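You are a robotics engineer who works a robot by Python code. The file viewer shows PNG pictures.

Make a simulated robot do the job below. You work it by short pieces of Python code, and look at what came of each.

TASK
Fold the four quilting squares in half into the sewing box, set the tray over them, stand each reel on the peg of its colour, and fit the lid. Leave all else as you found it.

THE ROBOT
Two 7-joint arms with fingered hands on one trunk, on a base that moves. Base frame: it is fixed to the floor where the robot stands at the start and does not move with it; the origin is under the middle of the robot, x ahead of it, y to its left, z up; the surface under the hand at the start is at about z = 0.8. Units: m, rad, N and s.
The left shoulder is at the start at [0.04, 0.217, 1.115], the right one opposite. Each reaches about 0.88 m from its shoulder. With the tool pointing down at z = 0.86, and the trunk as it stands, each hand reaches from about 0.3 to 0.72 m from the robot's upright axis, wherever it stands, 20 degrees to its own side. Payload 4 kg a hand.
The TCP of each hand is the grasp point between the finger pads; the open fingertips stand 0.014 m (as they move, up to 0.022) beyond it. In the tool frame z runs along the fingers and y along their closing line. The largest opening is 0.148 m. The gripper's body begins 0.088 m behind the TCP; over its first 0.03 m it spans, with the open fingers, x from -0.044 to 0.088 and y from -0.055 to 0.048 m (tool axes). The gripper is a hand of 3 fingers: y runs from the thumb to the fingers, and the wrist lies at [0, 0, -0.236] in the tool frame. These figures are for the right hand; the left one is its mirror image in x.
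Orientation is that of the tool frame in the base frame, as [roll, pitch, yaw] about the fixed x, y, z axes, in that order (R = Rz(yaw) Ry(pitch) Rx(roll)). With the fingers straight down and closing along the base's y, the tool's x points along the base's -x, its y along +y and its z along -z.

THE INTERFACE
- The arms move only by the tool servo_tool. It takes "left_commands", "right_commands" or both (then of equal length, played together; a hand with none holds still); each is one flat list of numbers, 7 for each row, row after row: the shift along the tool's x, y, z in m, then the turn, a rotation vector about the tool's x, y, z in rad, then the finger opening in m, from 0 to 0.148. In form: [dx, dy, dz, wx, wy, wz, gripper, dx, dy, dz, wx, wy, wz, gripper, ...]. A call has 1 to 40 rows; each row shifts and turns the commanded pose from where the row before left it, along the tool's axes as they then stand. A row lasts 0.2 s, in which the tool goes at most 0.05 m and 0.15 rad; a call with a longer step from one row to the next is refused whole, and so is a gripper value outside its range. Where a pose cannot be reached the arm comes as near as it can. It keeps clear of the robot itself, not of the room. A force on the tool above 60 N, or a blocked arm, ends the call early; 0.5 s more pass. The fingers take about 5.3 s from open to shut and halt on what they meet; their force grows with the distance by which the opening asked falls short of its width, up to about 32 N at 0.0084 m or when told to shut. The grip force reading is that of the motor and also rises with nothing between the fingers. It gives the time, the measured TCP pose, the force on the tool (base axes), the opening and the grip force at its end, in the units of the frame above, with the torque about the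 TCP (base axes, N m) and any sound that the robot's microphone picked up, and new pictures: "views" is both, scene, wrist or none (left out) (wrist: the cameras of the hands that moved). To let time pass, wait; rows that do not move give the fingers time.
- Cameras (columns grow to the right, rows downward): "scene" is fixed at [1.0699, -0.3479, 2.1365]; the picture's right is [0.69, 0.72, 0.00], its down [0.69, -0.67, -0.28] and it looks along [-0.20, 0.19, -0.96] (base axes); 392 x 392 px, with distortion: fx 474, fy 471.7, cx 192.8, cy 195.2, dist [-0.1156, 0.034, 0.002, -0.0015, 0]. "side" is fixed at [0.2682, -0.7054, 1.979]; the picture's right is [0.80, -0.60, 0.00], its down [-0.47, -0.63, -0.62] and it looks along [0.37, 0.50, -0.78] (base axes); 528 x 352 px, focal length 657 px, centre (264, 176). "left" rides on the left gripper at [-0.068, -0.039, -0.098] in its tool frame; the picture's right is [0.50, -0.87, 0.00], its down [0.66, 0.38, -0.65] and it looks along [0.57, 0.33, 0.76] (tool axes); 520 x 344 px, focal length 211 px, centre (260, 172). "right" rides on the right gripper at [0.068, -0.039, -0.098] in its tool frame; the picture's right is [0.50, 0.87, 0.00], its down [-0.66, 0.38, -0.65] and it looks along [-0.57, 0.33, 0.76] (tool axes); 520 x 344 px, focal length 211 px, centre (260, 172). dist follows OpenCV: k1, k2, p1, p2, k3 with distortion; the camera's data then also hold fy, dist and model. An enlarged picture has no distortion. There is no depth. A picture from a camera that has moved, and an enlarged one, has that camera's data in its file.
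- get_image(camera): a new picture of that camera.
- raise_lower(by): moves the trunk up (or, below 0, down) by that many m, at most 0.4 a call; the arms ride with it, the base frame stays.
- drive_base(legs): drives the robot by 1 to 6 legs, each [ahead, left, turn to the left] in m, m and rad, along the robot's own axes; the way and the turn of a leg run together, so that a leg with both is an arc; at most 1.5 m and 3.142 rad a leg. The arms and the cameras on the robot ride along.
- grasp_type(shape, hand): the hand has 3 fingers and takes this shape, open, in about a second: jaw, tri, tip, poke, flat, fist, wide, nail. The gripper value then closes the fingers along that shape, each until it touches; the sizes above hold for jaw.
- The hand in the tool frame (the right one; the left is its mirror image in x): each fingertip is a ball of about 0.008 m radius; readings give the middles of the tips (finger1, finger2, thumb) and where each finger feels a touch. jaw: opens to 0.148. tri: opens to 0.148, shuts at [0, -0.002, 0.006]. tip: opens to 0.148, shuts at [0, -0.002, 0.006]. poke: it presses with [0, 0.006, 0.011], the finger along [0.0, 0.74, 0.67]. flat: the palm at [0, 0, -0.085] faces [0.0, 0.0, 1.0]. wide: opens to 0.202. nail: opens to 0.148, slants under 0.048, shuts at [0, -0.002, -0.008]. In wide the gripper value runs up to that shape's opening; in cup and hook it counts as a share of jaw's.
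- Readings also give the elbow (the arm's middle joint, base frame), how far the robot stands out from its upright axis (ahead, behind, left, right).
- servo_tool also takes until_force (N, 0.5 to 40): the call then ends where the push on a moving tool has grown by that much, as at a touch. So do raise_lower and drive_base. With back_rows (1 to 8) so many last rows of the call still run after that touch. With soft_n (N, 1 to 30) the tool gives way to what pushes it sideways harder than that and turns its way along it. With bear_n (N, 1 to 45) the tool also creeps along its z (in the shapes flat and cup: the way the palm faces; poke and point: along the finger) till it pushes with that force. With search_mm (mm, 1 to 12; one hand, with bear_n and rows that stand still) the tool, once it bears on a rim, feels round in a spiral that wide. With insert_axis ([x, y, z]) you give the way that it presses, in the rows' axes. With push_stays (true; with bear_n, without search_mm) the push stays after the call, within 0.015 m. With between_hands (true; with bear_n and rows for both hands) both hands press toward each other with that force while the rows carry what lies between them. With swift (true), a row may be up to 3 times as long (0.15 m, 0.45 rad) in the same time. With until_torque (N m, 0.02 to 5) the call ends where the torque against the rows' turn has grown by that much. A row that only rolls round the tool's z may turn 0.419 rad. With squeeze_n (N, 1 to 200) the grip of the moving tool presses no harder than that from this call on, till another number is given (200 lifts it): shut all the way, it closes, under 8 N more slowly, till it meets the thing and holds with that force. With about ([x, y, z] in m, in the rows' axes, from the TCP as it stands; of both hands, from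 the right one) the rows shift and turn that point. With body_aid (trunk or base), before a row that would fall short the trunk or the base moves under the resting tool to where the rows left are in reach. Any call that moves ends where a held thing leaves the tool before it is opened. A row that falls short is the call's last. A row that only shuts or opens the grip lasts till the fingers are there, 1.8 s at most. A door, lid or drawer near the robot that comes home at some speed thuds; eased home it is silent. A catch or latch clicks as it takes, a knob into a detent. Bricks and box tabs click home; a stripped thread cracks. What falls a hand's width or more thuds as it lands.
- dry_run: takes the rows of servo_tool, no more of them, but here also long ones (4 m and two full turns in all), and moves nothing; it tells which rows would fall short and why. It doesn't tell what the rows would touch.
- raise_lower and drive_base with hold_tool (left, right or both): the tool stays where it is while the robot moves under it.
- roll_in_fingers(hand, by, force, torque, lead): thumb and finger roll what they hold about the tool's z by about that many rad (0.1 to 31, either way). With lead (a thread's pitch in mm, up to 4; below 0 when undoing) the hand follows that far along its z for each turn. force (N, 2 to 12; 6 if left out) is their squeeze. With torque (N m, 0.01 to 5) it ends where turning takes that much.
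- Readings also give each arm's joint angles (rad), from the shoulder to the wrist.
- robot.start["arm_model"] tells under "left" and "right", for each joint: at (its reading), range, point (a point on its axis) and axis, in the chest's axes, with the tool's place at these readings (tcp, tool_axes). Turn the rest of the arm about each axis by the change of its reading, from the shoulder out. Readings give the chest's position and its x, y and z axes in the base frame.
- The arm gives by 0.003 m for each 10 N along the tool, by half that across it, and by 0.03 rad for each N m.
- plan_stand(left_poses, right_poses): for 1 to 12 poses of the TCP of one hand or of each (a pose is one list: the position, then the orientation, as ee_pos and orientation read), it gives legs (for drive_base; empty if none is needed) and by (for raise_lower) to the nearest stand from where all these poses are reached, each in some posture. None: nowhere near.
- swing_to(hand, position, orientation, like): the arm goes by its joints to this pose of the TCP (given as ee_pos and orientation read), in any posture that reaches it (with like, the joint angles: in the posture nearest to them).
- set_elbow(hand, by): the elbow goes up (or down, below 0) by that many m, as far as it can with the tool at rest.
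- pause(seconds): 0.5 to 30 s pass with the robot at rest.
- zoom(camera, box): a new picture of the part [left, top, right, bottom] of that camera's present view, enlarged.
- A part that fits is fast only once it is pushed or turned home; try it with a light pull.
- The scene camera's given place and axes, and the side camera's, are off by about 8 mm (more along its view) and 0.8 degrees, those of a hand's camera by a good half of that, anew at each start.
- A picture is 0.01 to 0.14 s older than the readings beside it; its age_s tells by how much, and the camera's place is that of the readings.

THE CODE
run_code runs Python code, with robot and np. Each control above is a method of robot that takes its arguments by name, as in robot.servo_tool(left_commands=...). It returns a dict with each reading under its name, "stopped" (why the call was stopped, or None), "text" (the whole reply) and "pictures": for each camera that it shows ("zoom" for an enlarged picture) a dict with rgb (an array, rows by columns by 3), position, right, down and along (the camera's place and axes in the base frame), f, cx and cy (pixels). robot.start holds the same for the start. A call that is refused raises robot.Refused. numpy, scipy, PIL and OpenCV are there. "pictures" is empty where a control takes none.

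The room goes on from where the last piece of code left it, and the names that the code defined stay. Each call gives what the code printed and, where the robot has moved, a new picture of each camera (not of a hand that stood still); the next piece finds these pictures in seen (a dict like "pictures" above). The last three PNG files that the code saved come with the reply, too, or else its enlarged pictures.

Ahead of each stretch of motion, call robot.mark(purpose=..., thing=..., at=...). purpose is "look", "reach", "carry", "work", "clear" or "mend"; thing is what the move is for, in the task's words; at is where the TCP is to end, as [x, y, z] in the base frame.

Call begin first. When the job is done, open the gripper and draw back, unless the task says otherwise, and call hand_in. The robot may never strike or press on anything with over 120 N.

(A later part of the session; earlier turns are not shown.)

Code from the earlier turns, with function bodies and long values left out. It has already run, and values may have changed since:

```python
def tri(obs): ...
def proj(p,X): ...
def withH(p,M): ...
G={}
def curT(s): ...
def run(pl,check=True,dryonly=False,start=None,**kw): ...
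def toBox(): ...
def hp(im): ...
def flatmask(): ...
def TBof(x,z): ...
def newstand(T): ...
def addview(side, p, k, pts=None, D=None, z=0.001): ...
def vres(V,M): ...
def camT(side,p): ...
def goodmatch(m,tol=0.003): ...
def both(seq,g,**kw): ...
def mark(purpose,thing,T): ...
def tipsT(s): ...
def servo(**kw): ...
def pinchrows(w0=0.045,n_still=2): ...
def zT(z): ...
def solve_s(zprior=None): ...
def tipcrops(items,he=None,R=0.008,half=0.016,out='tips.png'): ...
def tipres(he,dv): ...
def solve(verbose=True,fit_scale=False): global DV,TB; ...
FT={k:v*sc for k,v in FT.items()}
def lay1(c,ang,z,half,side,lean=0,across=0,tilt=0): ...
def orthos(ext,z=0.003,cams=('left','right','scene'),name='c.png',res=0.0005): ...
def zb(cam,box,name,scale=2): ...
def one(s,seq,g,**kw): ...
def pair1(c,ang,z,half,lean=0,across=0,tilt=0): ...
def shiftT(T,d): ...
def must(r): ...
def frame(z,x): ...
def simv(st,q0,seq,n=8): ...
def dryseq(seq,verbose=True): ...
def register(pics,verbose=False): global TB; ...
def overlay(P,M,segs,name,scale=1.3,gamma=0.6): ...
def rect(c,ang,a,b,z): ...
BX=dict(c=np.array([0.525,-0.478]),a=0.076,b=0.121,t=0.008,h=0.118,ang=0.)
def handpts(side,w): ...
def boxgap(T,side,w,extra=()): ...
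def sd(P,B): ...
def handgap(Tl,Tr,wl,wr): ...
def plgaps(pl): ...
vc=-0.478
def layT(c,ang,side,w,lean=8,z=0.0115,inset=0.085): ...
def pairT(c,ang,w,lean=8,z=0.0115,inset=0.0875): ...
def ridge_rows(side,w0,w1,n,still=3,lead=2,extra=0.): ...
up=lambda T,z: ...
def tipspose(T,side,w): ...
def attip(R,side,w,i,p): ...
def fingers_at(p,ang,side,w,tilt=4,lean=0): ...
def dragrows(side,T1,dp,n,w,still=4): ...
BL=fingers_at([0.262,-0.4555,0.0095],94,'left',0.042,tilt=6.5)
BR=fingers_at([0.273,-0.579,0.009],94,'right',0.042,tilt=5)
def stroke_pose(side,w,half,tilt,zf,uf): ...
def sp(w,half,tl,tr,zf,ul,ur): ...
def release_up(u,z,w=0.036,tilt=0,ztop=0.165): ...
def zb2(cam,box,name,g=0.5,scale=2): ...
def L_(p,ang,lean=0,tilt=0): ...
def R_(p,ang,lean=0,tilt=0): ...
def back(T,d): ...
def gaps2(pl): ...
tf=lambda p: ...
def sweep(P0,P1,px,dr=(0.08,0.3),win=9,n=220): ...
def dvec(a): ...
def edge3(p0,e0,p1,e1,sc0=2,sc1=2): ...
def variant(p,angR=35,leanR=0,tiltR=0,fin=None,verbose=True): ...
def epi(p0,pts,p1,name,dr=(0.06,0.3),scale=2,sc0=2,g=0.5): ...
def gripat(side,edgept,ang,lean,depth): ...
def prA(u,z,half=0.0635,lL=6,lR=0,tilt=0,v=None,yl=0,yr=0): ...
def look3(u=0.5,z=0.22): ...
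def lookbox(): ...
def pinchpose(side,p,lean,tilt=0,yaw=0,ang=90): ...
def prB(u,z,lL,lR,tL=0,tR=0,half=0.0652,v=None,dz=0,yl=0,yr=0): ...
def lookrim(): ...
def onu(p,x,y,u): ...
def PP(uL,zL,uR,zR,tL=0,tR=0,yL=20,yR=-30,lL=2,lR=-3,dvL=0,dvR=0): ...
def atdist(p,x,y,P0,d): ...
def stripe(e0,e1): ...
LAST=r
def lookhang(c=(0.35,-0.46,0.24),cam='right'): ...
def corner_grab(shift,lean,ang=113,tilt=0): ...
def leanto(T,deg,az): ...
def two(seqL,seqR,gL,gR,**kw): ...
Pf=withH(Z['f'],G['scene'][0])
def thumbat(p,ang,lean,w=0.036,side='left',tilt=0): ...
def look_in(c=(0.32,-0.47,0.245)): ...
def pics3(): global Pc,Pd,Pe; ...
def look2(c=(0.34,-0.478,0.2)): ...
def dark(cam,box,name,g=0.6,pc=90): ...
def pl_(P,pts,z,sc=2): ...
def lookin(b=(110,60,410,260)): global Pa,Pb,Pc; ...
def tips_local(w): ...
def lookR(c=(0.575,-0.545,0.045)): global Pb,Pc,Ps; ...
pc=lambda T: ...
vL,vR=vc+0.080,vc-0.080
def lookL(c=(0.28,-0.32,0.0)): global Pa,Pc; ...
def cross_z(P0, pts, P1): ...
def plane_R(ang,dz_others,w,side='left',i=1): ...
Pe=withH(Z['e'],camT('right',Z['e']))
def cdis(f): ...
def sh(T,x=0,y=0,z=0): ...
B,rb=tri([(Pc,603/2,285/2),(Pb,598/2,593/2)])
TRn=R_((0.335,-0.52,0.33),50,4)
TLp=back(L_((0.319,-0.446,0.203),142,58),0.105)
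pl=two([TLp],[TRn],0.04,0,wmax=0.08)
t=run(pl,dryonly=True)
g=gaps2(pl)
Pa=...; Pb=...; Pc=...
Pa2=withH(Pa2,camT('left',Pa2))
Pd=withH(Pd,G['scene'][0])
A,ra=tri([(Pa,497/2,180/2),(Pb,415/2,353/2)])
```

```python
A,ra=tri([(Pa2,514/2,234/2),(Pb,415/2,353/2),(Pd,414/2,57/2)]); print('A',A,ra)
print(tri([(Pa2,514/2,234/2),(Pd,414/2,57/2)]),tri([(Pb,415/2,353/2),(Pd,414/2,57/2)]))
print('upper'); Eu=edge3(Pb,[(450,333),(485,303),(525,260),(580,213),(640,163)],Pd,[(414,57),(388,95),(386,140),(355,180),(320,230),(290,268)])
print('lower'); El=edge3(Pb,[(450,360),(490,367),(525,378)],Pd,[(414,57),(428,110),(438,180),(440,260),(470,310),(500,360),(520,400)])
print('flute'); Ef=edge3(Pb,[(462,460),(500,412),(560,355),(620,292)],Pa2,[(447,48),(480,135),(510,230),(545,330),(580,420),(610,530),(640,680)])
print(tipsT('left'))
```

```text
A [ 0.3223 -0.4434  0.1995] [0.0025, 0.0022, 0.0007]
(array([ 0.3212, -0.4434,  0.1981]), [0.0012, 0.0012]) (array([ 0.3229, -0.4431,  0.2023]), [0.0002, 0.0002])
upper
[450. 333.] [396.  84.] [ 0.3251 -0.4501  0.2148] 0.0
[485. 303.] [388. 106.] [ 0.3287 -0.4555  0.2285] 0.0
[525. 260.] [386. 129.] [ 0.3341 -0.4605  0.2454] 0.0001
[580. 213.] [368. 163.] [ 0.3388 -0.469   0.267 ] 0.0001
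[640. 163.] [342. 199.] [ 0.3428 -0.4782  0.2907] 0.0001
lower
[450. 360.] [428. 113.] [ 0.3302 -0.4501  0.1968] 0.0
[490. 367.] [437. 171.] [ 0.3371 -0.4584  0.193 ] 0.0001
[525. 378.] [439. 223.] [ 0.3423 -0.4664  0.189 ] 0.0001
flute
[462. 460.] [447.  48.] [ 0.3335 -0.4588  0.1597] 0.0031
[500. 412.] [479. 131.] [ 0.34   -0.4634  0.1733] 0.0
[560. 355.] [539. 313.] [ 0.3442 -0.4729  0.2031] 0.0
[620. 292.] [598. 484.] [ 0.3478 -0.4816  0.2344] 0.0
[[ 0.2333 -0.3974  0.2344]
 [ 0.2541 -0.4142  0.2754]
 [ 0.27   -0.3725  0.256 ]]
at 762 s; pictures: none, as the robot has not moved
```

```python
gp=np.array([0.3328,-0.4558,0.2078])
Tg=gripat('left',gp,129,66,0.0)
Tin=sh(Tg,y=0.0065)
pl=two([back(Tin,0.07),back(Tin,0.038)],[curT('right')]*2,0.038,0,vmax=0.02)
t=run(pl,dryonly=True); g=gaps2(pl)
if t['text'].startswith('every') and g[1]>0.02 and g[0]>0.0:
    pl=one('left',[back(Tin,0.07),back(Tin,0.038)],0.038,vmax=0.02)
    mark('reach','blue quilting square',Tg)
    run(pl)
    Pa=zb2('left',(200,70,330,200),'a',g=0.55); Pa=withH(Pa,camT('left',Pa))
    Pb=zb2('side',(365,185,440,255),'b'); Pb=withH(Pb,G['side'][0])
    Pd=zb2('scene',(105,230,160,290),'d'); Pd=withH(Pd,G['scene'][0])
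    for P_ in (Pa,Pb,Pd): print(np.array(proj(P_,A))*2)
    print(tipsT('left'))
```

```text
DRY 6 rows: every row is in reach
arm gap 0.102 hand gap 0.0844 box {'left': (0.1471, '-u'), 'right': (0.2181, '-u')} room {'left': {'coat': 0.429, 'back': 0.324, 'wall': 0.221}, 'right': {'coat': 0.228, 'back': 0.286, 'wall': 0.489}} rows 6
6 rows
t 766.4 stopped: None | robot [0.8848, -0.801, 1.099]
  left pos [ 0.8356 -0.3067  1.0258] F [-1.2, -0.3, 0.5] T [0.06, 0.02, 0.19] w 0.0382 gf 0.1 q [1.4, 1.269, -1.316, 1.676, -0.988, 1.644, -0.297] elb [0.468, -0.39, 1.1]
  >> left joints allow a turn about the tool's z of: [2.793, -3.491]
  >> stops so far: 1
[509.2261 248.9624]
[412.9692 365.0804]
[430.4545 254.4589]
[[ 0.2885 -0.4352  0.2024]
 [ 0.2996 -0.4498  0.2448]
 [ 0.3255 -0.4166  0.2231]]
at 767 s; pictures: scene, left, side, a.png, b.png, d.png
```

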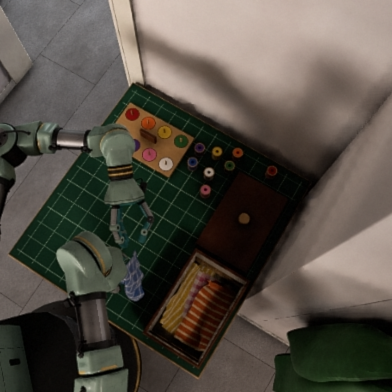

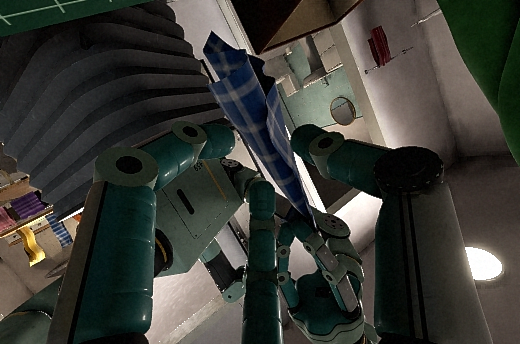

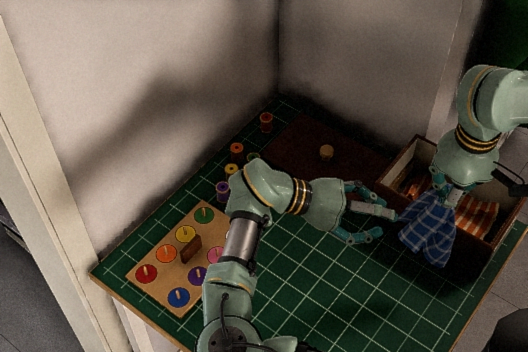

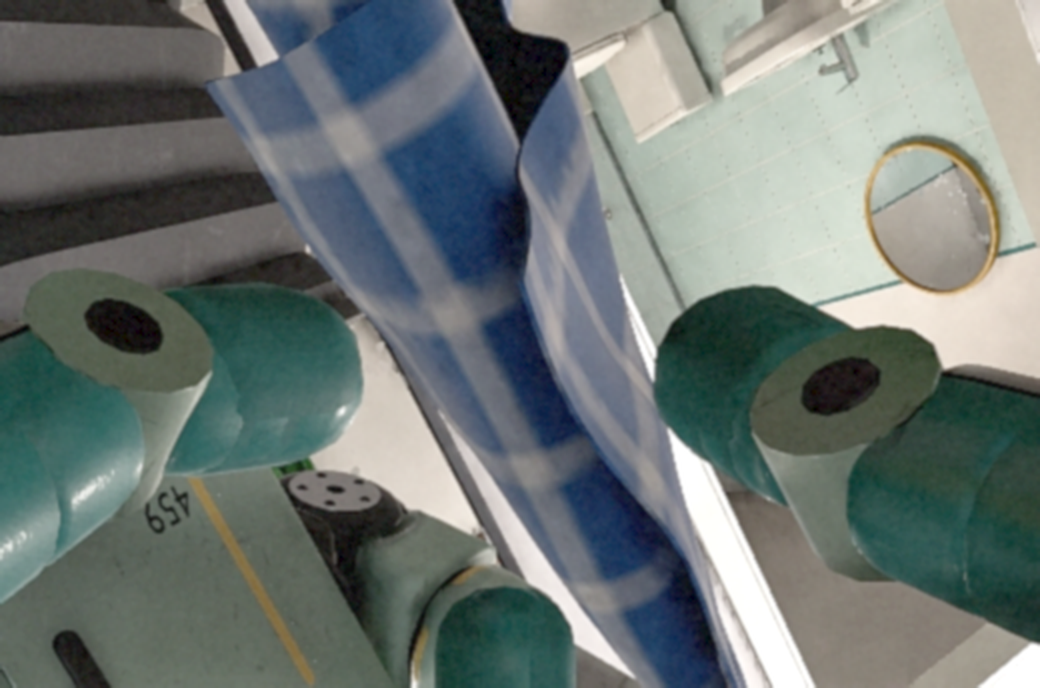

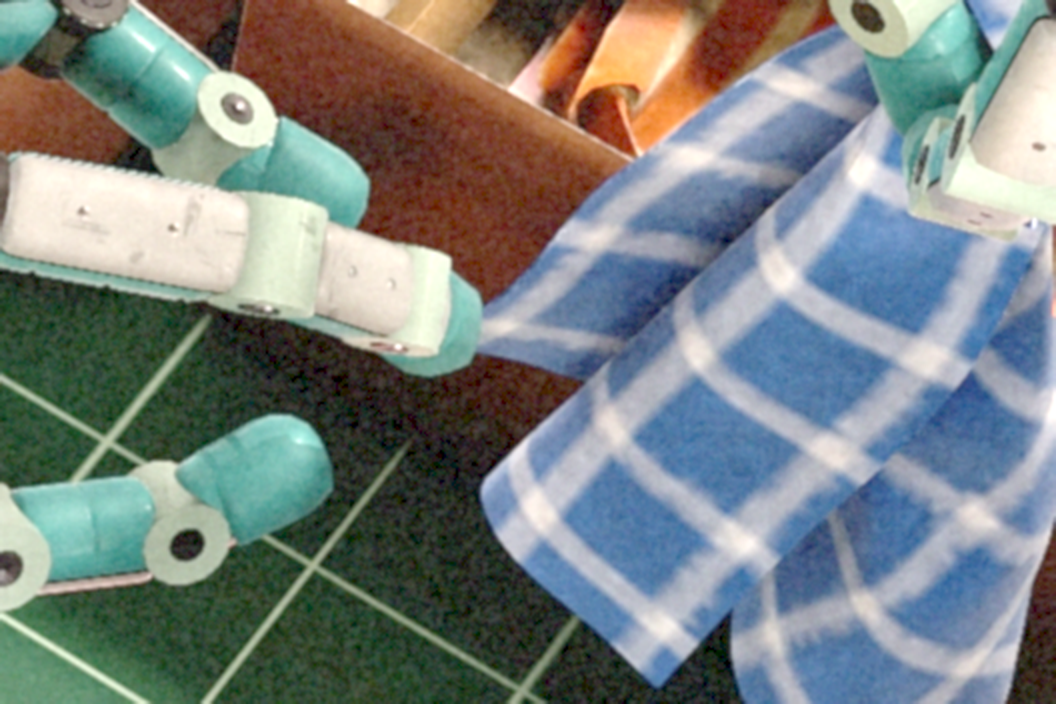

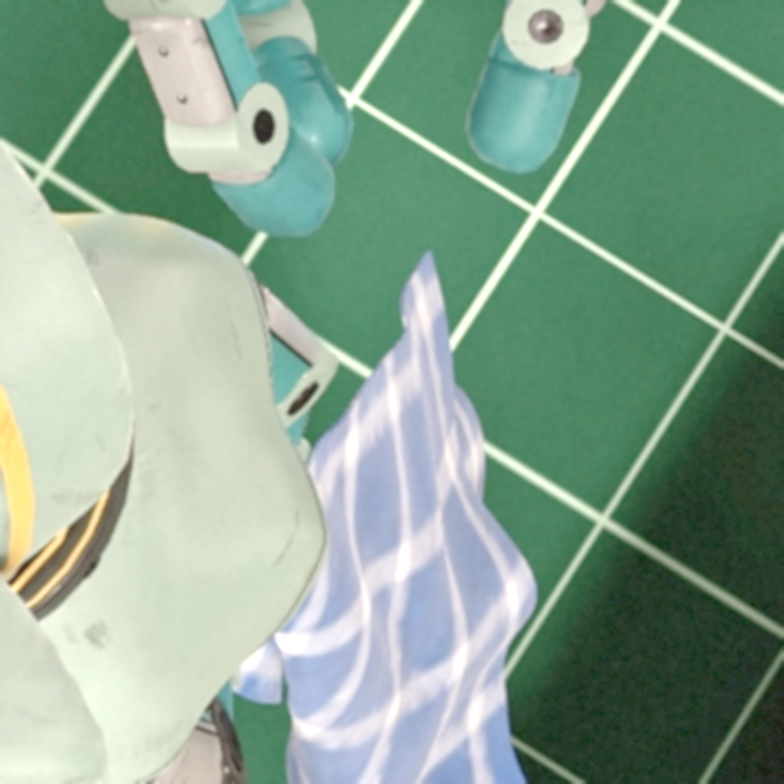

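```python
pl=one('left',[Tin],0.038,vmax=0.012)
run(pl)
Pa=zb2('left',(200,90,330,220),'a',g=0.55); Pa=withH(Pa,camT('left',Pa))
Pb=zb2('side',(365,185,440,255),'b'); Pb=withH(Pb,G['side'][0])
Pd=zb2('scene',(105,230,160,290),'d'); Pd=withH(Pd,G['scene'][0])
for P_ in (Pa,Pb,Pd): print(np.array(proj(P_,A))*2,np.array(proj(P_,gp))*2)
print(tipsT('left'))
```

```text
6 rows
t 771.9 stopped: None | robot [0.8848, -0.801, 1.099]
  left pos [ 0.8645 -0.3272  1.0108] F [-1.3, 0.3, 0.5] T [0.01, 0.01, 0.12] w 0.0382 gf 0.1 q [1.36, 1.243, -1.312, 1.772, -0.96, 1.499, -0.213] elb [0.474, -0.384, 1.092]
  >> left joints allow a turn about the tool's z of: [2.793, -3.316]
  >> stops so far: 1
[509.0621 321.9103] [576.0181 353.4266]
[412.9692 365.0804] [511.4246 334.8948]
[430.4545 254.4589] [435.5925 331.0048]
[[ 0.3106 -0.4627  0.1874]
 [ 0.3216 -0.4774  0.2298]
 [ 0.3478 -0.4445  0.208 ]]
at 773 s; pictures: scene, left, side, a.png, b.png, d.png
```

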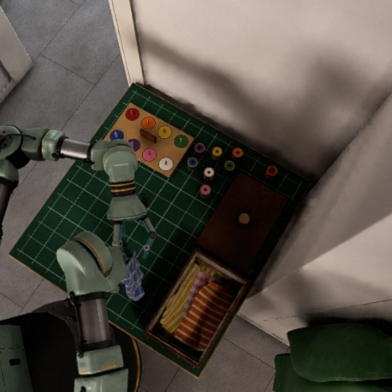

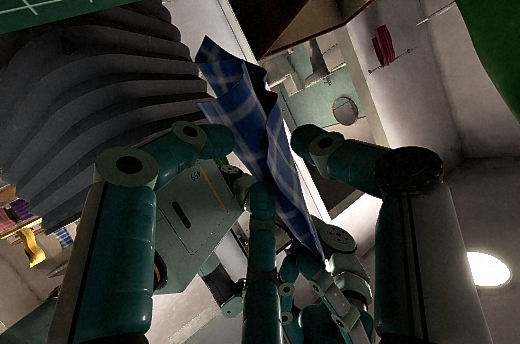

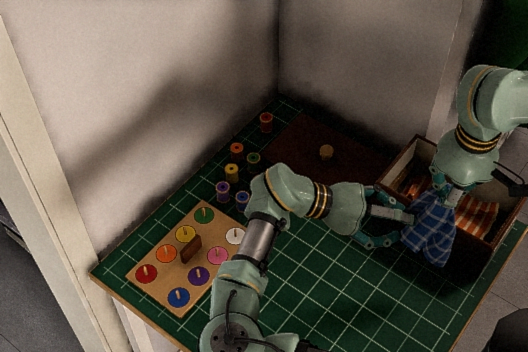

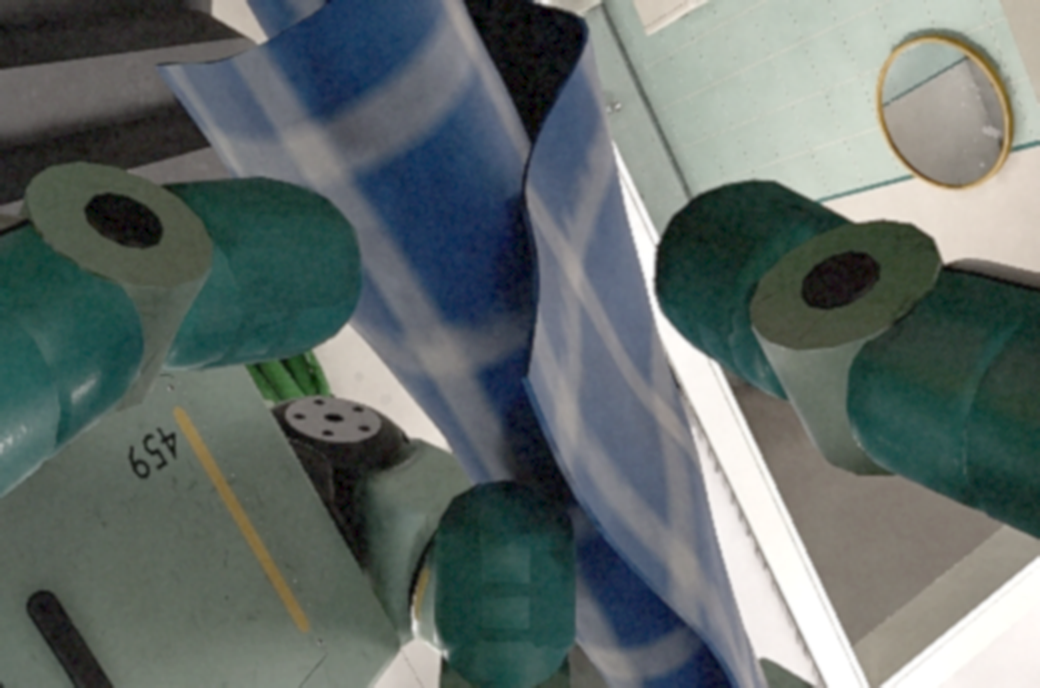

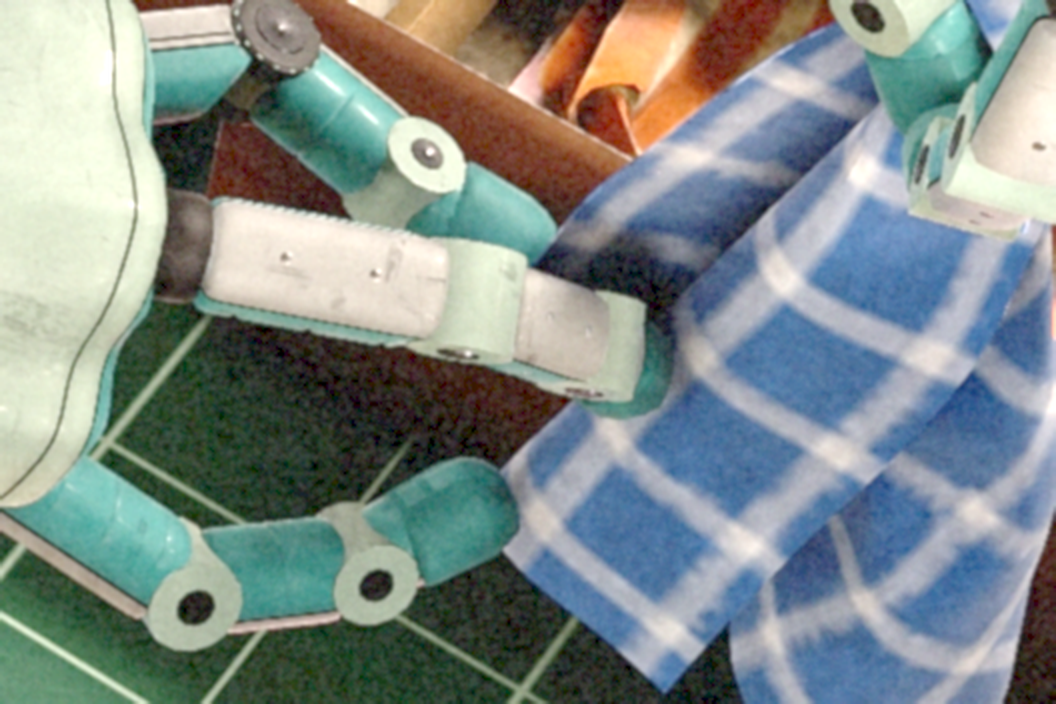

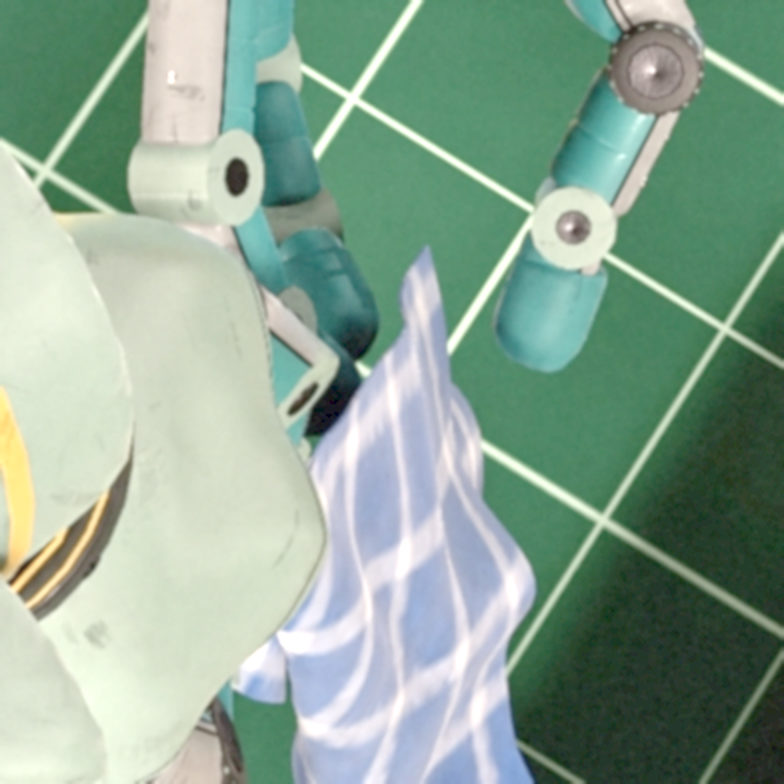

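```python
r=servo(left_commands=[0,-0.0035,0,0,0,0,0.028, 0,-0.003,0,0,0,0,0.018, 0,0,0,0,0,0,0, 0,0,0,0,0,0,0],squeeze_n=15)
Pa=zb2('left',(200,90,330,220),'a',g=0.55); Pa=withH(Pa,camT('left',Pa))
Pb=zb2('side',(365,185,440,255),'b'); Pb=withH(Pb,G['side'][0])
Pd=zb2('scene',(105,230,160,290),'d'); Pd=withH(Pd,G['scene'][0])
```

```text
t 778.3 stopped: None | robot [0.8848, -0.801, 1.099]
  left pos [ 0.8676 -0.3221  1.0106] F [0.1, -2.8, 1.5] T [0.17, 0.08, 0.32] w 0.0 gf 15.3 q [1.361, 1.227, -1.311, 1.749, -0.967, 1.51, -0.216] elb [0.479, -0.381, 1.091]
  >> left joints allow a turn about the tool's z of: [2.793, -3.316]
  >> stops so far: 1
at 779 s; pictures: scene, left, side, a.png, b.png, d.png
```

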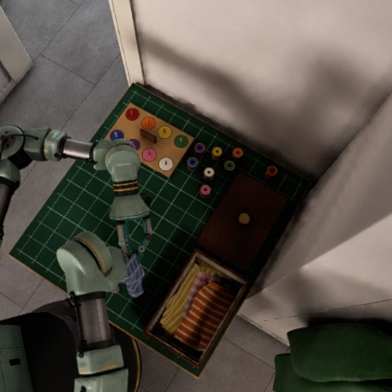

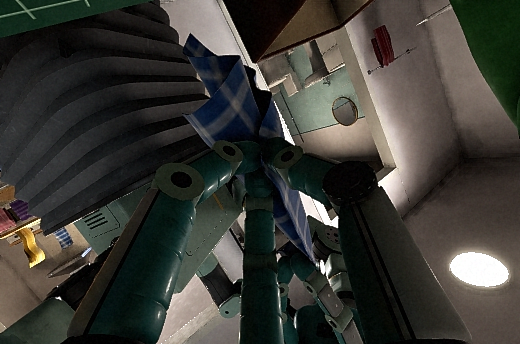

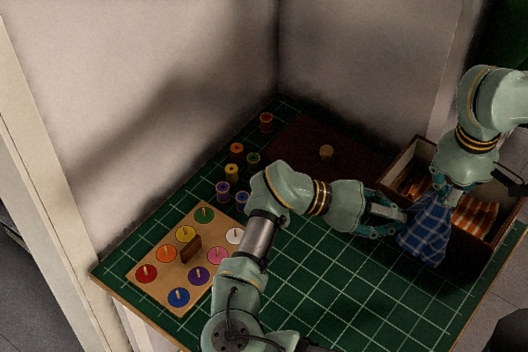

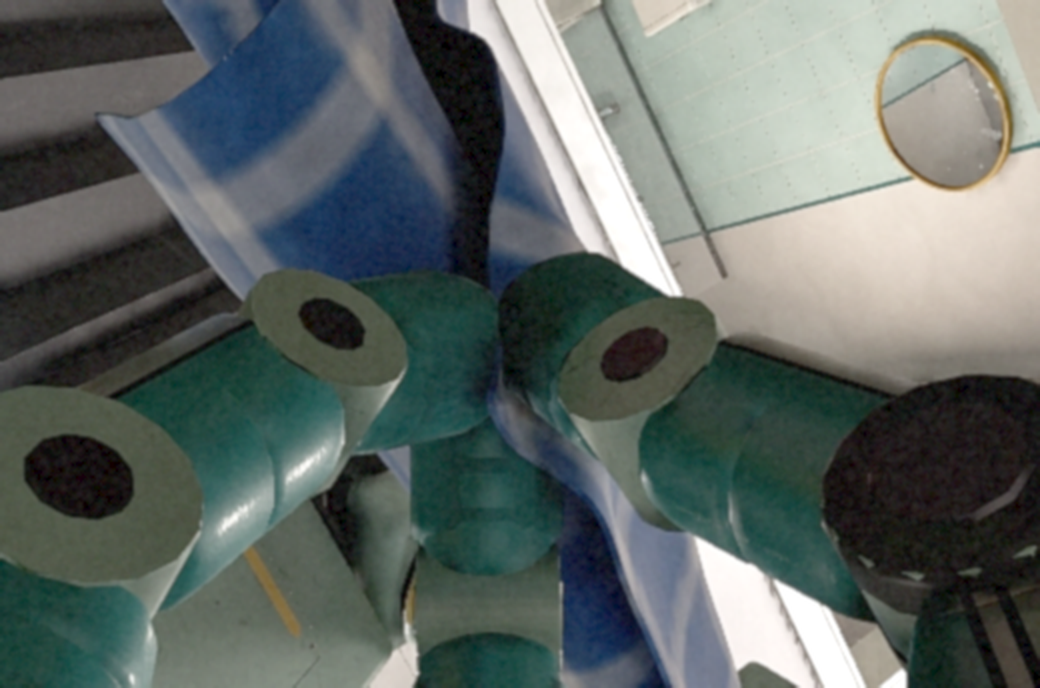

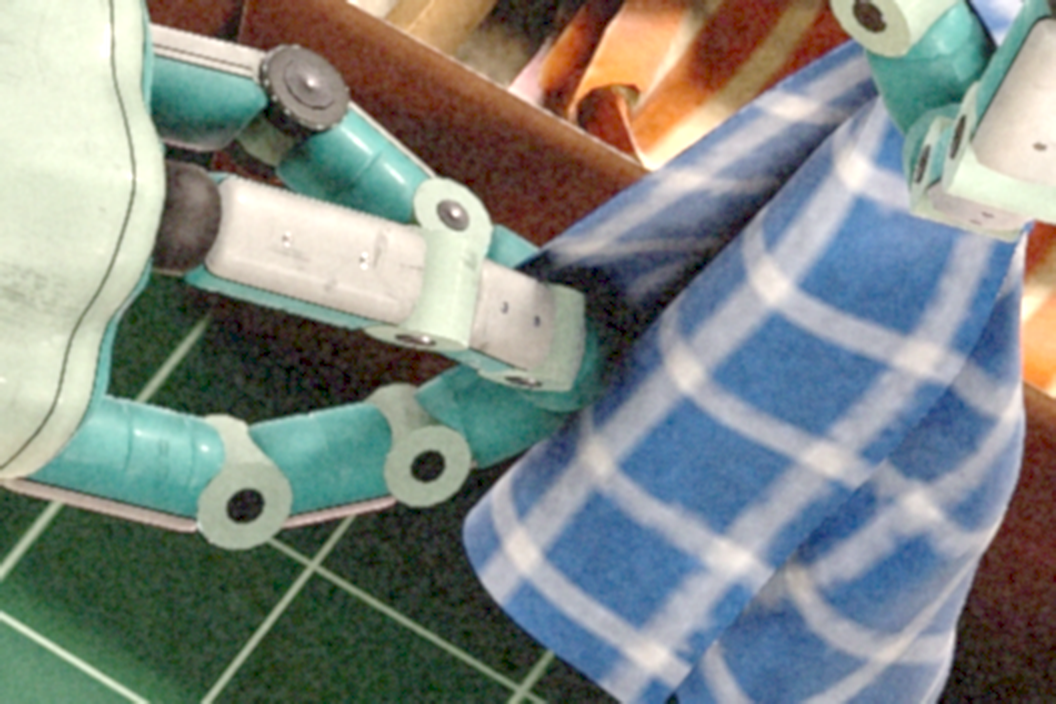

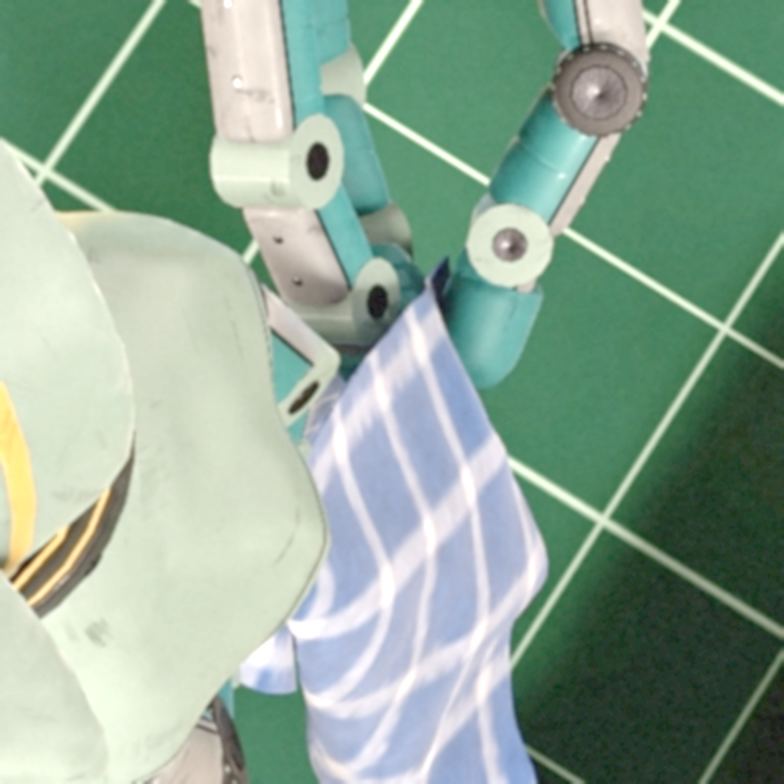

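```python
for k,v in FT.items(): print(k,np.round(np.array(v),4).tolist())
print(vL,vR,vc,BX)
cdis(PP); cdis(pinchpose)
print(tipsT('left').mean(0),tipsT('right').mean(0),np.linalg.norm(tipsT('left').mean(0)-tipsT('right').mean(0)))
```

```text
trayA [0.0089, -0.0414, 0.0054]
trayB [0.249, -0.0391, 0.006]
trayC [0.2502, -0.1893, 0.0057]
trayD [0.0097, -0.1912, 0.0057]
cgreen [0.2193, -0.0705, 0.0073]
cwhite [0.2197, -0.1587, 0.0081]
cpink [0.16, -0.159, 0.0075]
cpurple [0.0998, -0.1598, 0.0079]
cblue [0.0395, -0.1602, 0.0072]
cred [0.039, -0.0722, 0.007]
corange [0.0988, -0.0715, 0.0069]
cyellow [0.1591, -0.0711, 0.0071]
rpurple [0.2855, -0.0698, 0.0393]
rblue [0.2912, -0.1205, 0.0392]
rwhite [0.3494, -0.1222, 0.0395]
rpink [0.3686, -0.1749, 0.0401]
ryellow [0.3361, -0.053, 0.0398]
rorange [0.3906, -0.0233, 0.0399]
rgreen [0.3907, -0.0725, 0.0408]
rred [0.5068, -0.0194, 0.0399]
knob [0.5081, -0.1907, 0.0387]
lid1 [0.423, -0.0648, 0.0166]
lid2 [0.5905, -0.0607, 0.0131]
lid3 [0.4244, -0.3205, 0.0125]
box1 [0.4409, -0.3493, 0.1191]
box2 [0.6082, -0.3497, 0.1162]
box3 [0.6076, -0.6052, 0.1168]
box4 [0.4413, -0.6067, 0.1184]
bin1 [0.4485, -0.3568, 0.1136]
bin2 [0.6015, -0.3568, 0.1125]
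bin3 [0.6008, -0.599, 0.1148]
bin4 [0.4492, -0.5999, 0.1153]
ledge2 [0.6005, -0.3593, 0.0498]
blue1 [0.2034, -0.2019, -0.0001]
blue2 [0.3999, -0.2048, -0.001]
blue3 [0.3927, -0.4038, -0.0025]
blue4 [0.1972, -0.3994, 0.0001]
yel2 [0.1841, -0.2074, 0.0009]
yel3 [0.1771, -0.4042, 0.0015]
yel1 [-0.0136, -0.2015, 0.0005]
pink1 [0.2027, -0.4192, 0.0006]
pink2 [0.399, -0.424, 0.0011]
pink3 [0.3937, -0.6227, -0.0]
or2 [0.1835, -0.4248, 0.0033]
-0.39799999999999996 -0.5579999999999999 -0.478 {'c': array([ 0.525, -0.478]), 'a': 0.076, 'b': 0.121, 't': 0.008, 'h': 0.118, 'ang': 0.0}
3 pinchpose 'left' uL vL dvL + zL lL, tL yL pinchpose 'right' uR vR dvR + zR lR, tR yR
3 lay1 (0, 0) ang 0 0 side, lean tilt ('tilt',)  None 3 None 3 Rot from_euler 'z' yaw True ('degrees',)  as_matrix @ =R
4 H R np array p R np array (0, -0.002, 0.005) @ -
[ 0.3308 -0.4598  0.208 ] [ 0.3355 -0.5202  0.3208] 0.12805257207959797
at 779 s; pictures: none, as the robot has not moved
```

```python
sL=[L_((0.33,-0.425,0.245),113,38),L_((0.34,-0.404,0.30),97,4)]
sR=[R_((0.34,-0.538,0.317),70,3),R_((0.345,-0.556,0.30),88,2)]
pl=two(sL,sR,0,0,vmax=0.02,wmax=0.09)
t=run(pl,dryonly=True); g=gaps2(pl)
print([round(float(np.linalg.norm(a[:3,3]-b[:3,3])),3) for a,b in zip(pl['left'][0],pl['right'][0])])
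if t['text'].startswith('every') and g[1]>0.015 and g[0]>-0.02:
    mark('work','blue quilting square',sL[-1])
    run(pl); robot.pause(seconds=1.5)
    look2((0.34,-0.478,0.22))
```

```text
DRY 16 rows: every row is in reach
arm gap 0.019 hand gap 0.0535 box {'left': (0.1273, '-u'), 'right': (0.1875, '-u')} room {'left': {'coat': 0.34, 'back': 0.234, 'wall': 0.246}, 'right': {'coat': 0.175, 'back': 0.286, 'wall': 0.49}} rows 16
[0.136, 0.135, 0.133, 0.132, 0.132, 0.132, 0.133, 0.133, 0.134, 0.135, 0.137, 0.14, 0.143, 0.147, 0.15, 0.152]
16 rows
t 786.1 stopped: None | robot [0.8848, -0.801, 1.099]
  left pos [ 0.8666 -0.2721  1.1008] F [0.1, 0.5, 1.1] T [-0.08, 0.03, 0.01] w 0.0 gf 14.9 q [2.121, 0.792, -1.672, 1.653, -1.918, 2.274, -0.613] elb [0.605, -0.344, 1.258]
  right pos [ 0.9125 -0.4166  1.101 ] F [-0.1, 0.0, 0.6] T [0.0, 0.01, 0.0] w 0.0 gf 15.7 q [2.091, -0.145, -1.424, 1.477, 2.724, -2.035, 0.084] elb [1.1609, -0.551, 1.296]
  >> left joints allow a turn about the tool's z of: [2.443, -3.84]
  >> right joints allow a turn about the tool's z of: [3.316, -3.491]
  >> stops so far: 1
at 788 s; pictures: scene, right, left, side, d.png, e.png, c.png
```

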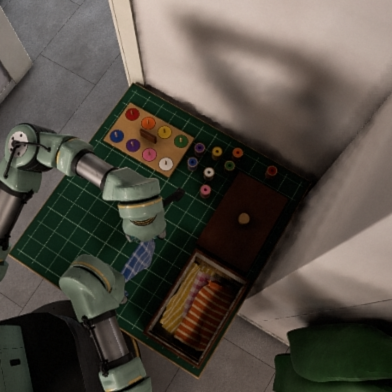

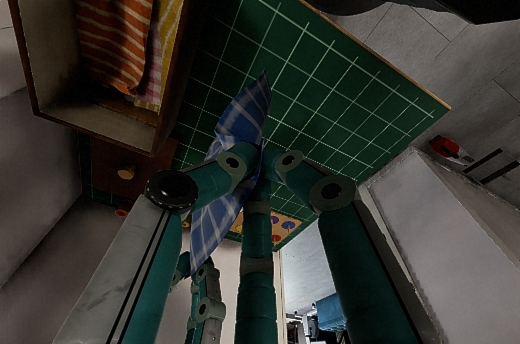

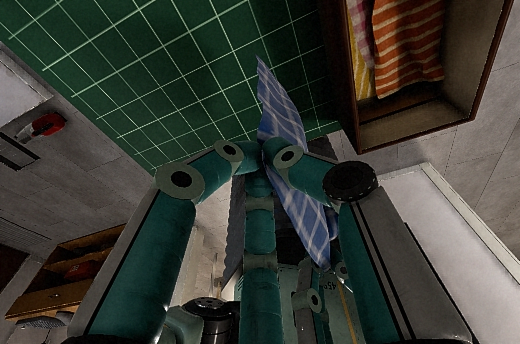

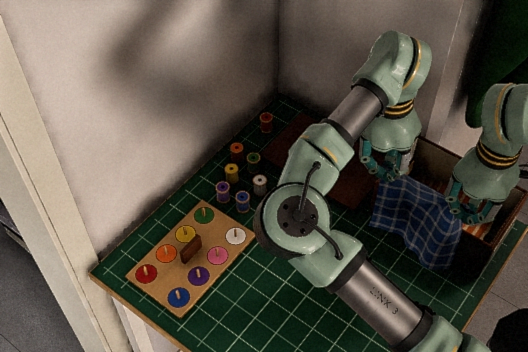

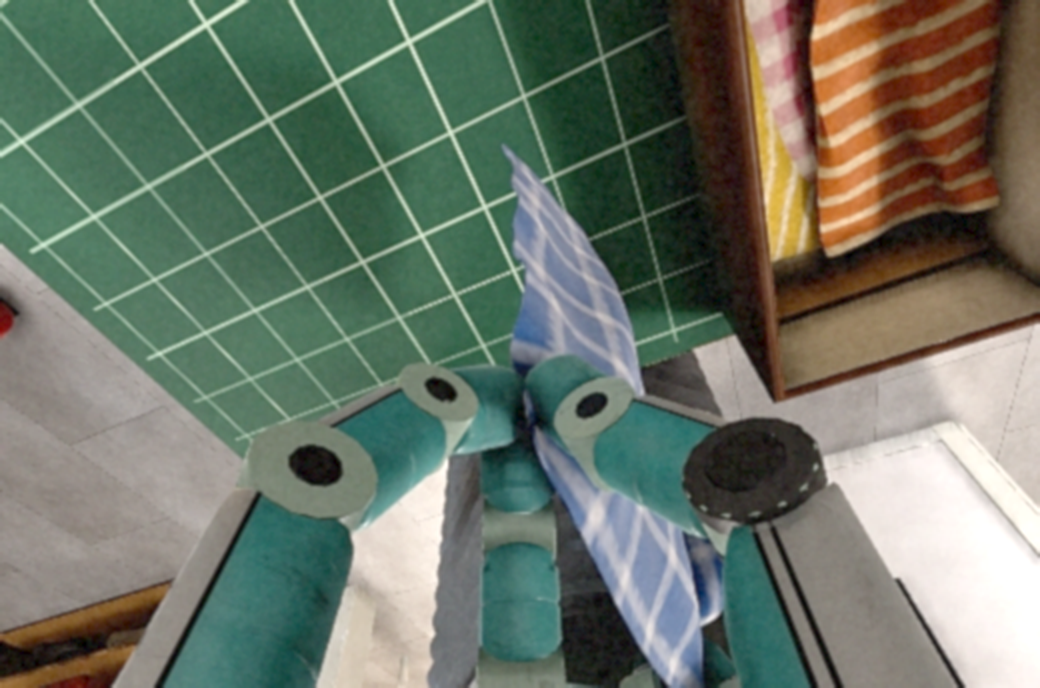

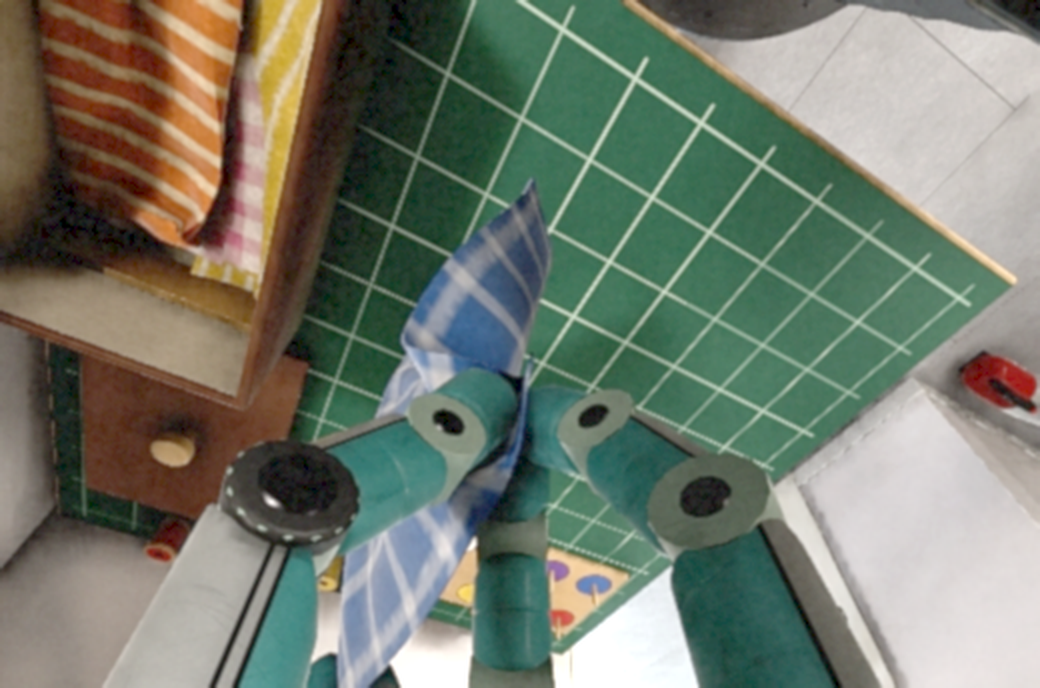

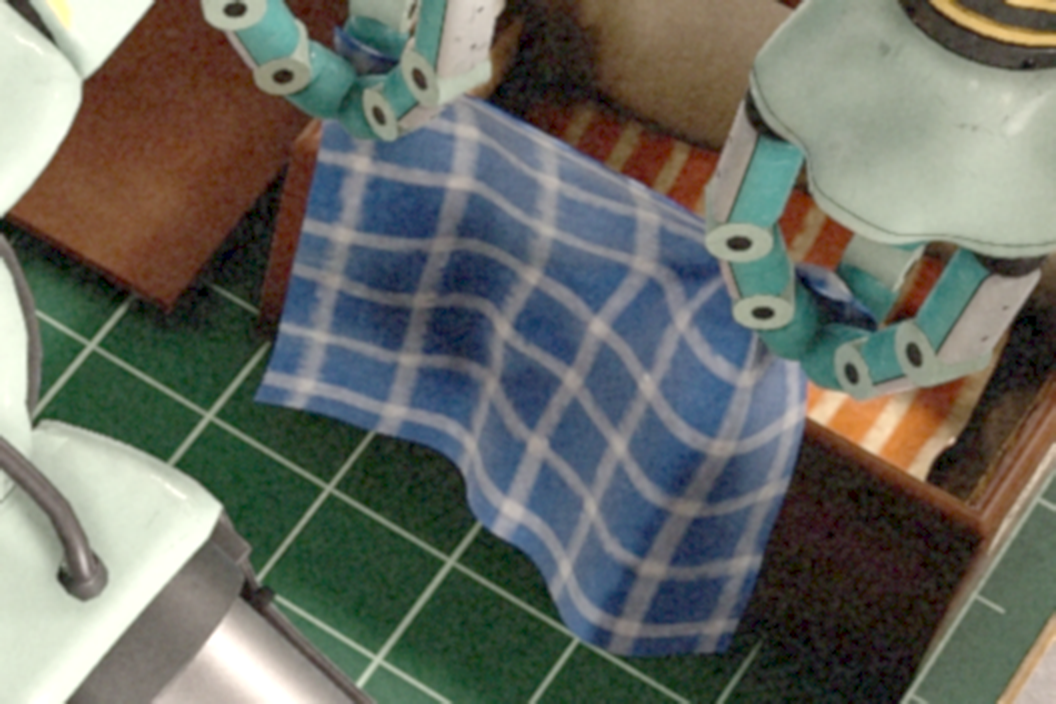

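```python
cdis(pics3)
Pd,Pe,Pc=pics3()
BL=tri([(Pd,503/2,145/2),(Pc,255/2,402/2)]); BR=tri([(Pe,531/2,180/2),(Pc,727/2,652/2)])
print(BL,BR)
Pf=zb2('scene',(105,225,175,295),'a'); Pf=withH(Pf,G['scene'][0])
print(np.array(proj(Pf,BL[0]))*2,np.array(proj(Pf,BR[0]))*2)
print(LAST['left_wrist_force'],LAST['right_wrist_force'])
```

```text
4 withH Z 'd' camT 'left' Z 'd' =Pd withH Z 'e' camT 'right' Z 'e' =Pe withH Z 'c' G 'side' 0 =Pc
Traceback (most recent call last):
  File "code340", line 2, in <module>
    Pd,Pe,Pc=pics3()
    ^^^^^^^^
TypeError: cannot unpack non-iterable NoneType object
at 788 s; pictures: none, as the robot has not moved
```

```python
pics3()
BL=tri([(Pd,503/2,145/2),(Pc,255/2,402/2)]); BR=tri([(Pe,531/2,180/2),(Pc,727/2,652/2)])
print(BL,BR)
Pf=zb2('scene',(105,225,175,295),'a'); Pf=withH(Pf,G['scene'][0])
print(np.array(proj(Pf,BL[0]))*2,np.array(proj(Pf,BR[0]))*2)
print(LAST['left_wrist_force'],LAST['right_wrist_force'])
for a in [(0.56,0.285,7),(0.583,0.222,10)]:
    l,r=PP(a[0],a[1],a[0],a[1],a[2],a[2],20,-20)
    print(l[:3,3],r[:3,3],l[:3,2],r[:3,2],l[:3,1],r[:3,1])
```

```text
(array([ 0.3402, -0.3955,  0.1175]), [0.0005, 0.0005]) (array([ 0.345 , -0.5627,  0.1268]), [0.0015, 0.0015])
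[551.9064 202.2174] [174.6901 813.9385]
[0.1, 0.5, 1.1] [-0.1, 0.0, 0.6]
[ 0.5575 -0.3985  0.2898] [ 0.5575 -0.5571  0.2897] [ 0.1218 -0.0349 -0.9919] [ 0.1217 -0.0523 -0.9912] [-0.9341 -0.3418 -0.1027] [-0.9305  0.3416 -0.1323]
[ 0.5803 -0.3985  0.2266] [ 0.5803 -0.5571  0.2266] [ 0.1735 -0.0349 -0.9842] [ 0.1734 -0.0523 -0.9835] [-0.9275 -0.3418 -0.1514] [-0.9223  0.3416 -0.1808]
at 791 s; pictures: a.png
```

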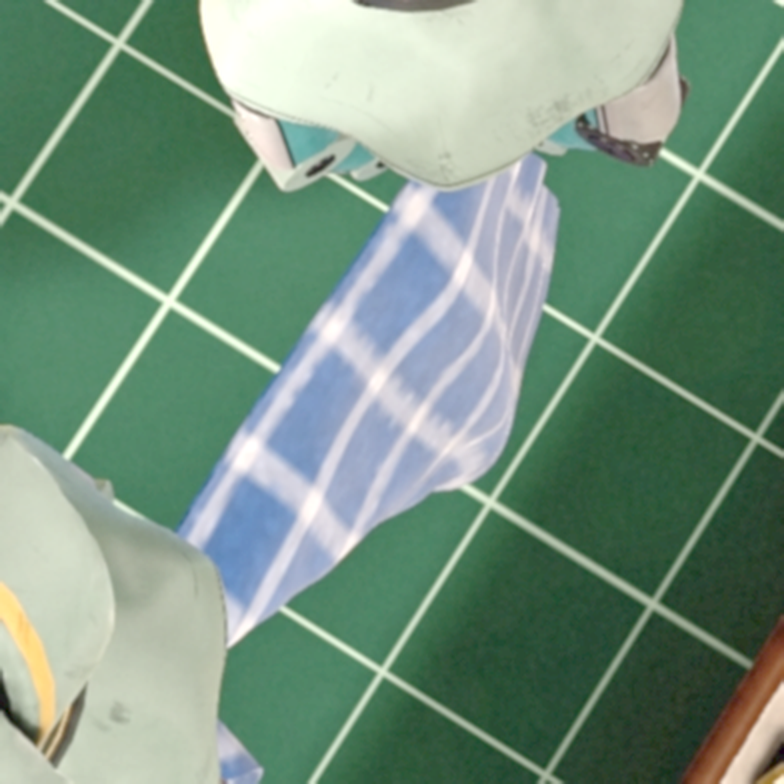

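```python
vL,vR=vc+0.078,vc-0.078
def Q(u,z,t,y=20,uR=None,zR=None): return PP(u,z,u if uR is None else uR,z if zR is None else zR,t,t,y,-y)
seq=[Q(0.385,0.322,1,10),Q(0.49,0.32,4,17),Q(0.56,0.29,7),Q(0.583,0.233,10)]
pl=both(seq,0,vmax=0.016)
t=run(pl,dryonly=True); g=gaps2(pl)
print([round(float(np.linalg.norm(a[:3,3]-b[:3,3])),3) for a,b in zip(pl['left'][0],pl['right'][0])])
cdis(lookin)
```

```text
DRY 21 rows: right hand would fall short: row 5 (row 5: joint 5 at its end (1 is at the shoulder); short by 0.015 m and 0.035 rad; another posture of the arm reaches the last pose; with body_aid the robot looks for a place from which the rows are in reach)
arm gap -0.005 hand gap 0.0472 box {'left': (0.0202, 'back'), 'right': (0.1056, '+u')} room {'left': {'coat': 0.137, 'back': 0.034, 'wall': 0.338}, 'right': {'coat': 0.109, 'back': 0.116, 'wall': 0.501}} rows 21
[0.152, 0.153, 0.154, 0.155, 0.155, 0.155, 0.155, 0.155, 0.155, 0.155, 0.155, 0.155, 0.155, 0.155, 0.155, 0.155, 0.155, 0.155, 0.155, 0.155, 0.155]
6 proj C (0.5, -0.478, 0.1) =c min c 0 443 =x zb2 'side' x 85 - c 1 57 - x 85 + c 1 57 + 'c' 2 ('scale',) 
7 zb2 'left' b 'a' 2 0.42 ('scale', 'g')  zb2 'right' b 'b' 2 0.42 ('scale', 'g') 
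9 withH Z 'a' camT 'left' Z 'a' =Pa withH Z 'b' camT 'right' Z 'b' =Pb withH Z 'c' G 'side' 0 =Pc
at 794 s; pictures: scene, side
```

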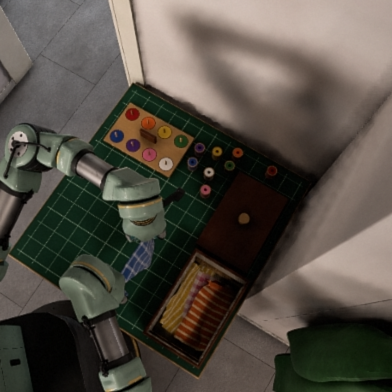

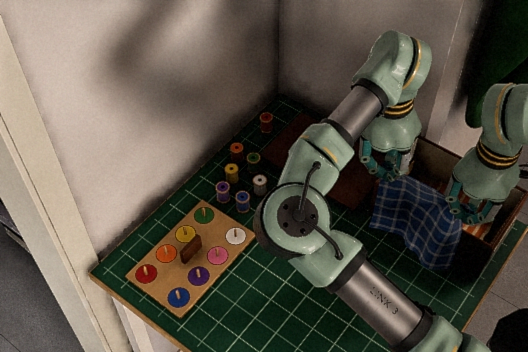

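```python
for (t1,t2,y1,lR) in [(5,8,10,-3),(-3,2,10,-3),(5,8,4,-3),(5,8,10,2),(8,10,10,0)]:
    seq=[PP(0.385,0.322,0.385,0.322,t1,t1,10,-y1,2,lR),PP(0.49,0.32,0.49,0.32,t2,t2,17,-17,2,lR),Q(0.56,0.29,8),Q(0.583,0.233,10)]
    pl=both(seq,0,vmax=0.016)
    print((t1,t2,y1,lR)); t=run(pl,dryonly=True)
print(robot.start['arm_model']['right'])
```

```text
(5, 8, 10, -3)
DRY 21 rows: right hand would fall short: row 5 (row 5: joint 5 at its end (1 is at the shoulder); short by 0.014 m and 0.035 rad; another posture of the arm reaches the last pose; with body_aid the robot looks for a place from which the rows are in reach)
(-3, 2, 10, -3)
DRY 21 rows: right hand would fall short: row 5 (row 5: joint 5 at its end (1 is at the shoulder); short by 0.007 m and 0.017 rad; another posture of the arm reaches the last pose; with body_aid the robot looks for a place from which the rows are in reach)
(5, 8, 4, -3)
DRY 21 rows: right hand would fall short: row 6 (row 6: joint 5 at its end (1 is at the shoulder); short by 0.014 m and 0.035 rad; another posture of the arm reaches the last pose; with body_aid the robot looks for a place from which the rows are in reach)
(5, 8, 10, 2)
DRY 21 rows: every row is in reach
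(8, 10, 10, 0)
DRY 21 rows: every row is in reach
{'at': [1.82212, 0.56444, -1.39417, 1.90258, -2.06612, 2.23961, 2.16264], 'range': [[-1.15192, 2.96706], [-0.40143, 2.56563], [-2.56563, 2.56563], [0.03491, 2.51327], [-2.86234, 2.86234], [-2.86234, 2.86234], [-3.00197, 3.00197]], 'point': [[0.0351, -0.1475, 0.0008], [0.0351, -0.2176, 0.0008], [0.1246, -0.2762, 0.0241], [0.3476, -0.3881, 0.0878], [0.3908, -0.3097, 0.1162], [0.4235, -0.1283, 0.1573], [0.4239, -0.1282, 0.1023]], 'axis': [[0.0, -1.0, -0.0009], [0.2529, 0.0009, -0.9675], [0.8174, -0.5351, 0.2132], [-0.3399, -0.1493, 0.9285], [0.1734, 0.9605, 0.2179], [-0.4776, 0.7209, -0.5022], [0.0072, 0.002, -1.0]], 'slides': [False, False, False, False, False, False, False], 'tcp': [0.4252, -0.1279, -0.0783], 'tool_axes': [[-1.0, 0.0025, -0.0071], [0.0025, 1.0, 0.002], [0.0072, 0.002, -1.0]]}
at 797 s; pictures: scene, side
```

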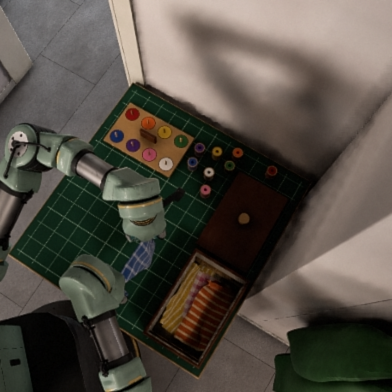

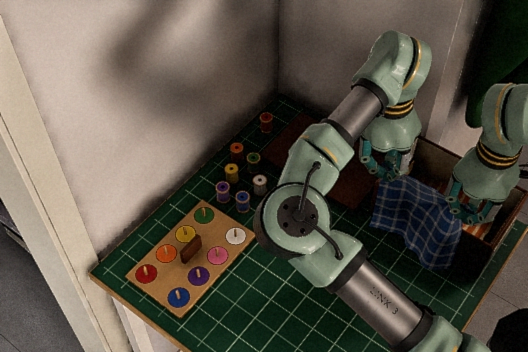

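```python
seq=[PP(0.385,0.32,0.385,0.32,5,5,10,-10,2,4),PP(0.49,0.32,0.49,0.32,8,8,17,-17,2,3),PP(0.56,0.29,0.56,0.29,8,8,20,-20,2,0),Q(0.583,0.233,10)]
pl=both(seq,0,vmax=0.016)
t=run(pl,dryonly=True); g=gaps2(pl)
if t['text'].startswith('every') and g[1]>0.015 and g[0]>-0.02 and g[2]>0.012:
    mark('carry','blue quilting square',seq[-1][0])
    run(pl); robot.pause(seconds=2.0)
    lookin()
```

```text
DRY 20 rows: every row is in reach
arm gap -0.005 hand gap 0.0472 box {'left': (0.0202, 'back'), 'right': (0.1056, '+u')} room {'left': {'coat': 0.137, 'back': 0.034, 'wall': 0.338}, 'right': {'coat': 0.111, 'back': 0.116, 'wall': 0.502}} rows 20
20 rows
t 805.5 stopped: None | robot [0.8848, -0.801, 1.099]
  left pos [ 1.0974 -0.2017  1.0384] F [0.2, -0.5, 1.1] T [0.01, 0.06, 0.01] w 0.0 gf 15.3 q [1.848, 0.265, -1.574, 1.018, -1.974, 1.95, -0.339] elb [0.807, -0.326, 1.214]
  right pos [ 1.1381 -0.3508  1.0376] F [0.6, 0.7, 0.4] T [-0.06, 0.12, 0.01] w 0.0 gf 15.0 q [1.95, 0.148, -1.635, 1.422, 2.567, -2.173, 0.044] elb [1.271, -0.571, 1.249]
  >> left joints allow a turn about the tool's z of: [2.618, -3.665]
  >> right joints allow a turn about the tool's z of: [3.491, -3.491]
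  >> stops so far: 1
at 808 s; pictures: scene, right, left, side, c.png, a.png, b.png
```

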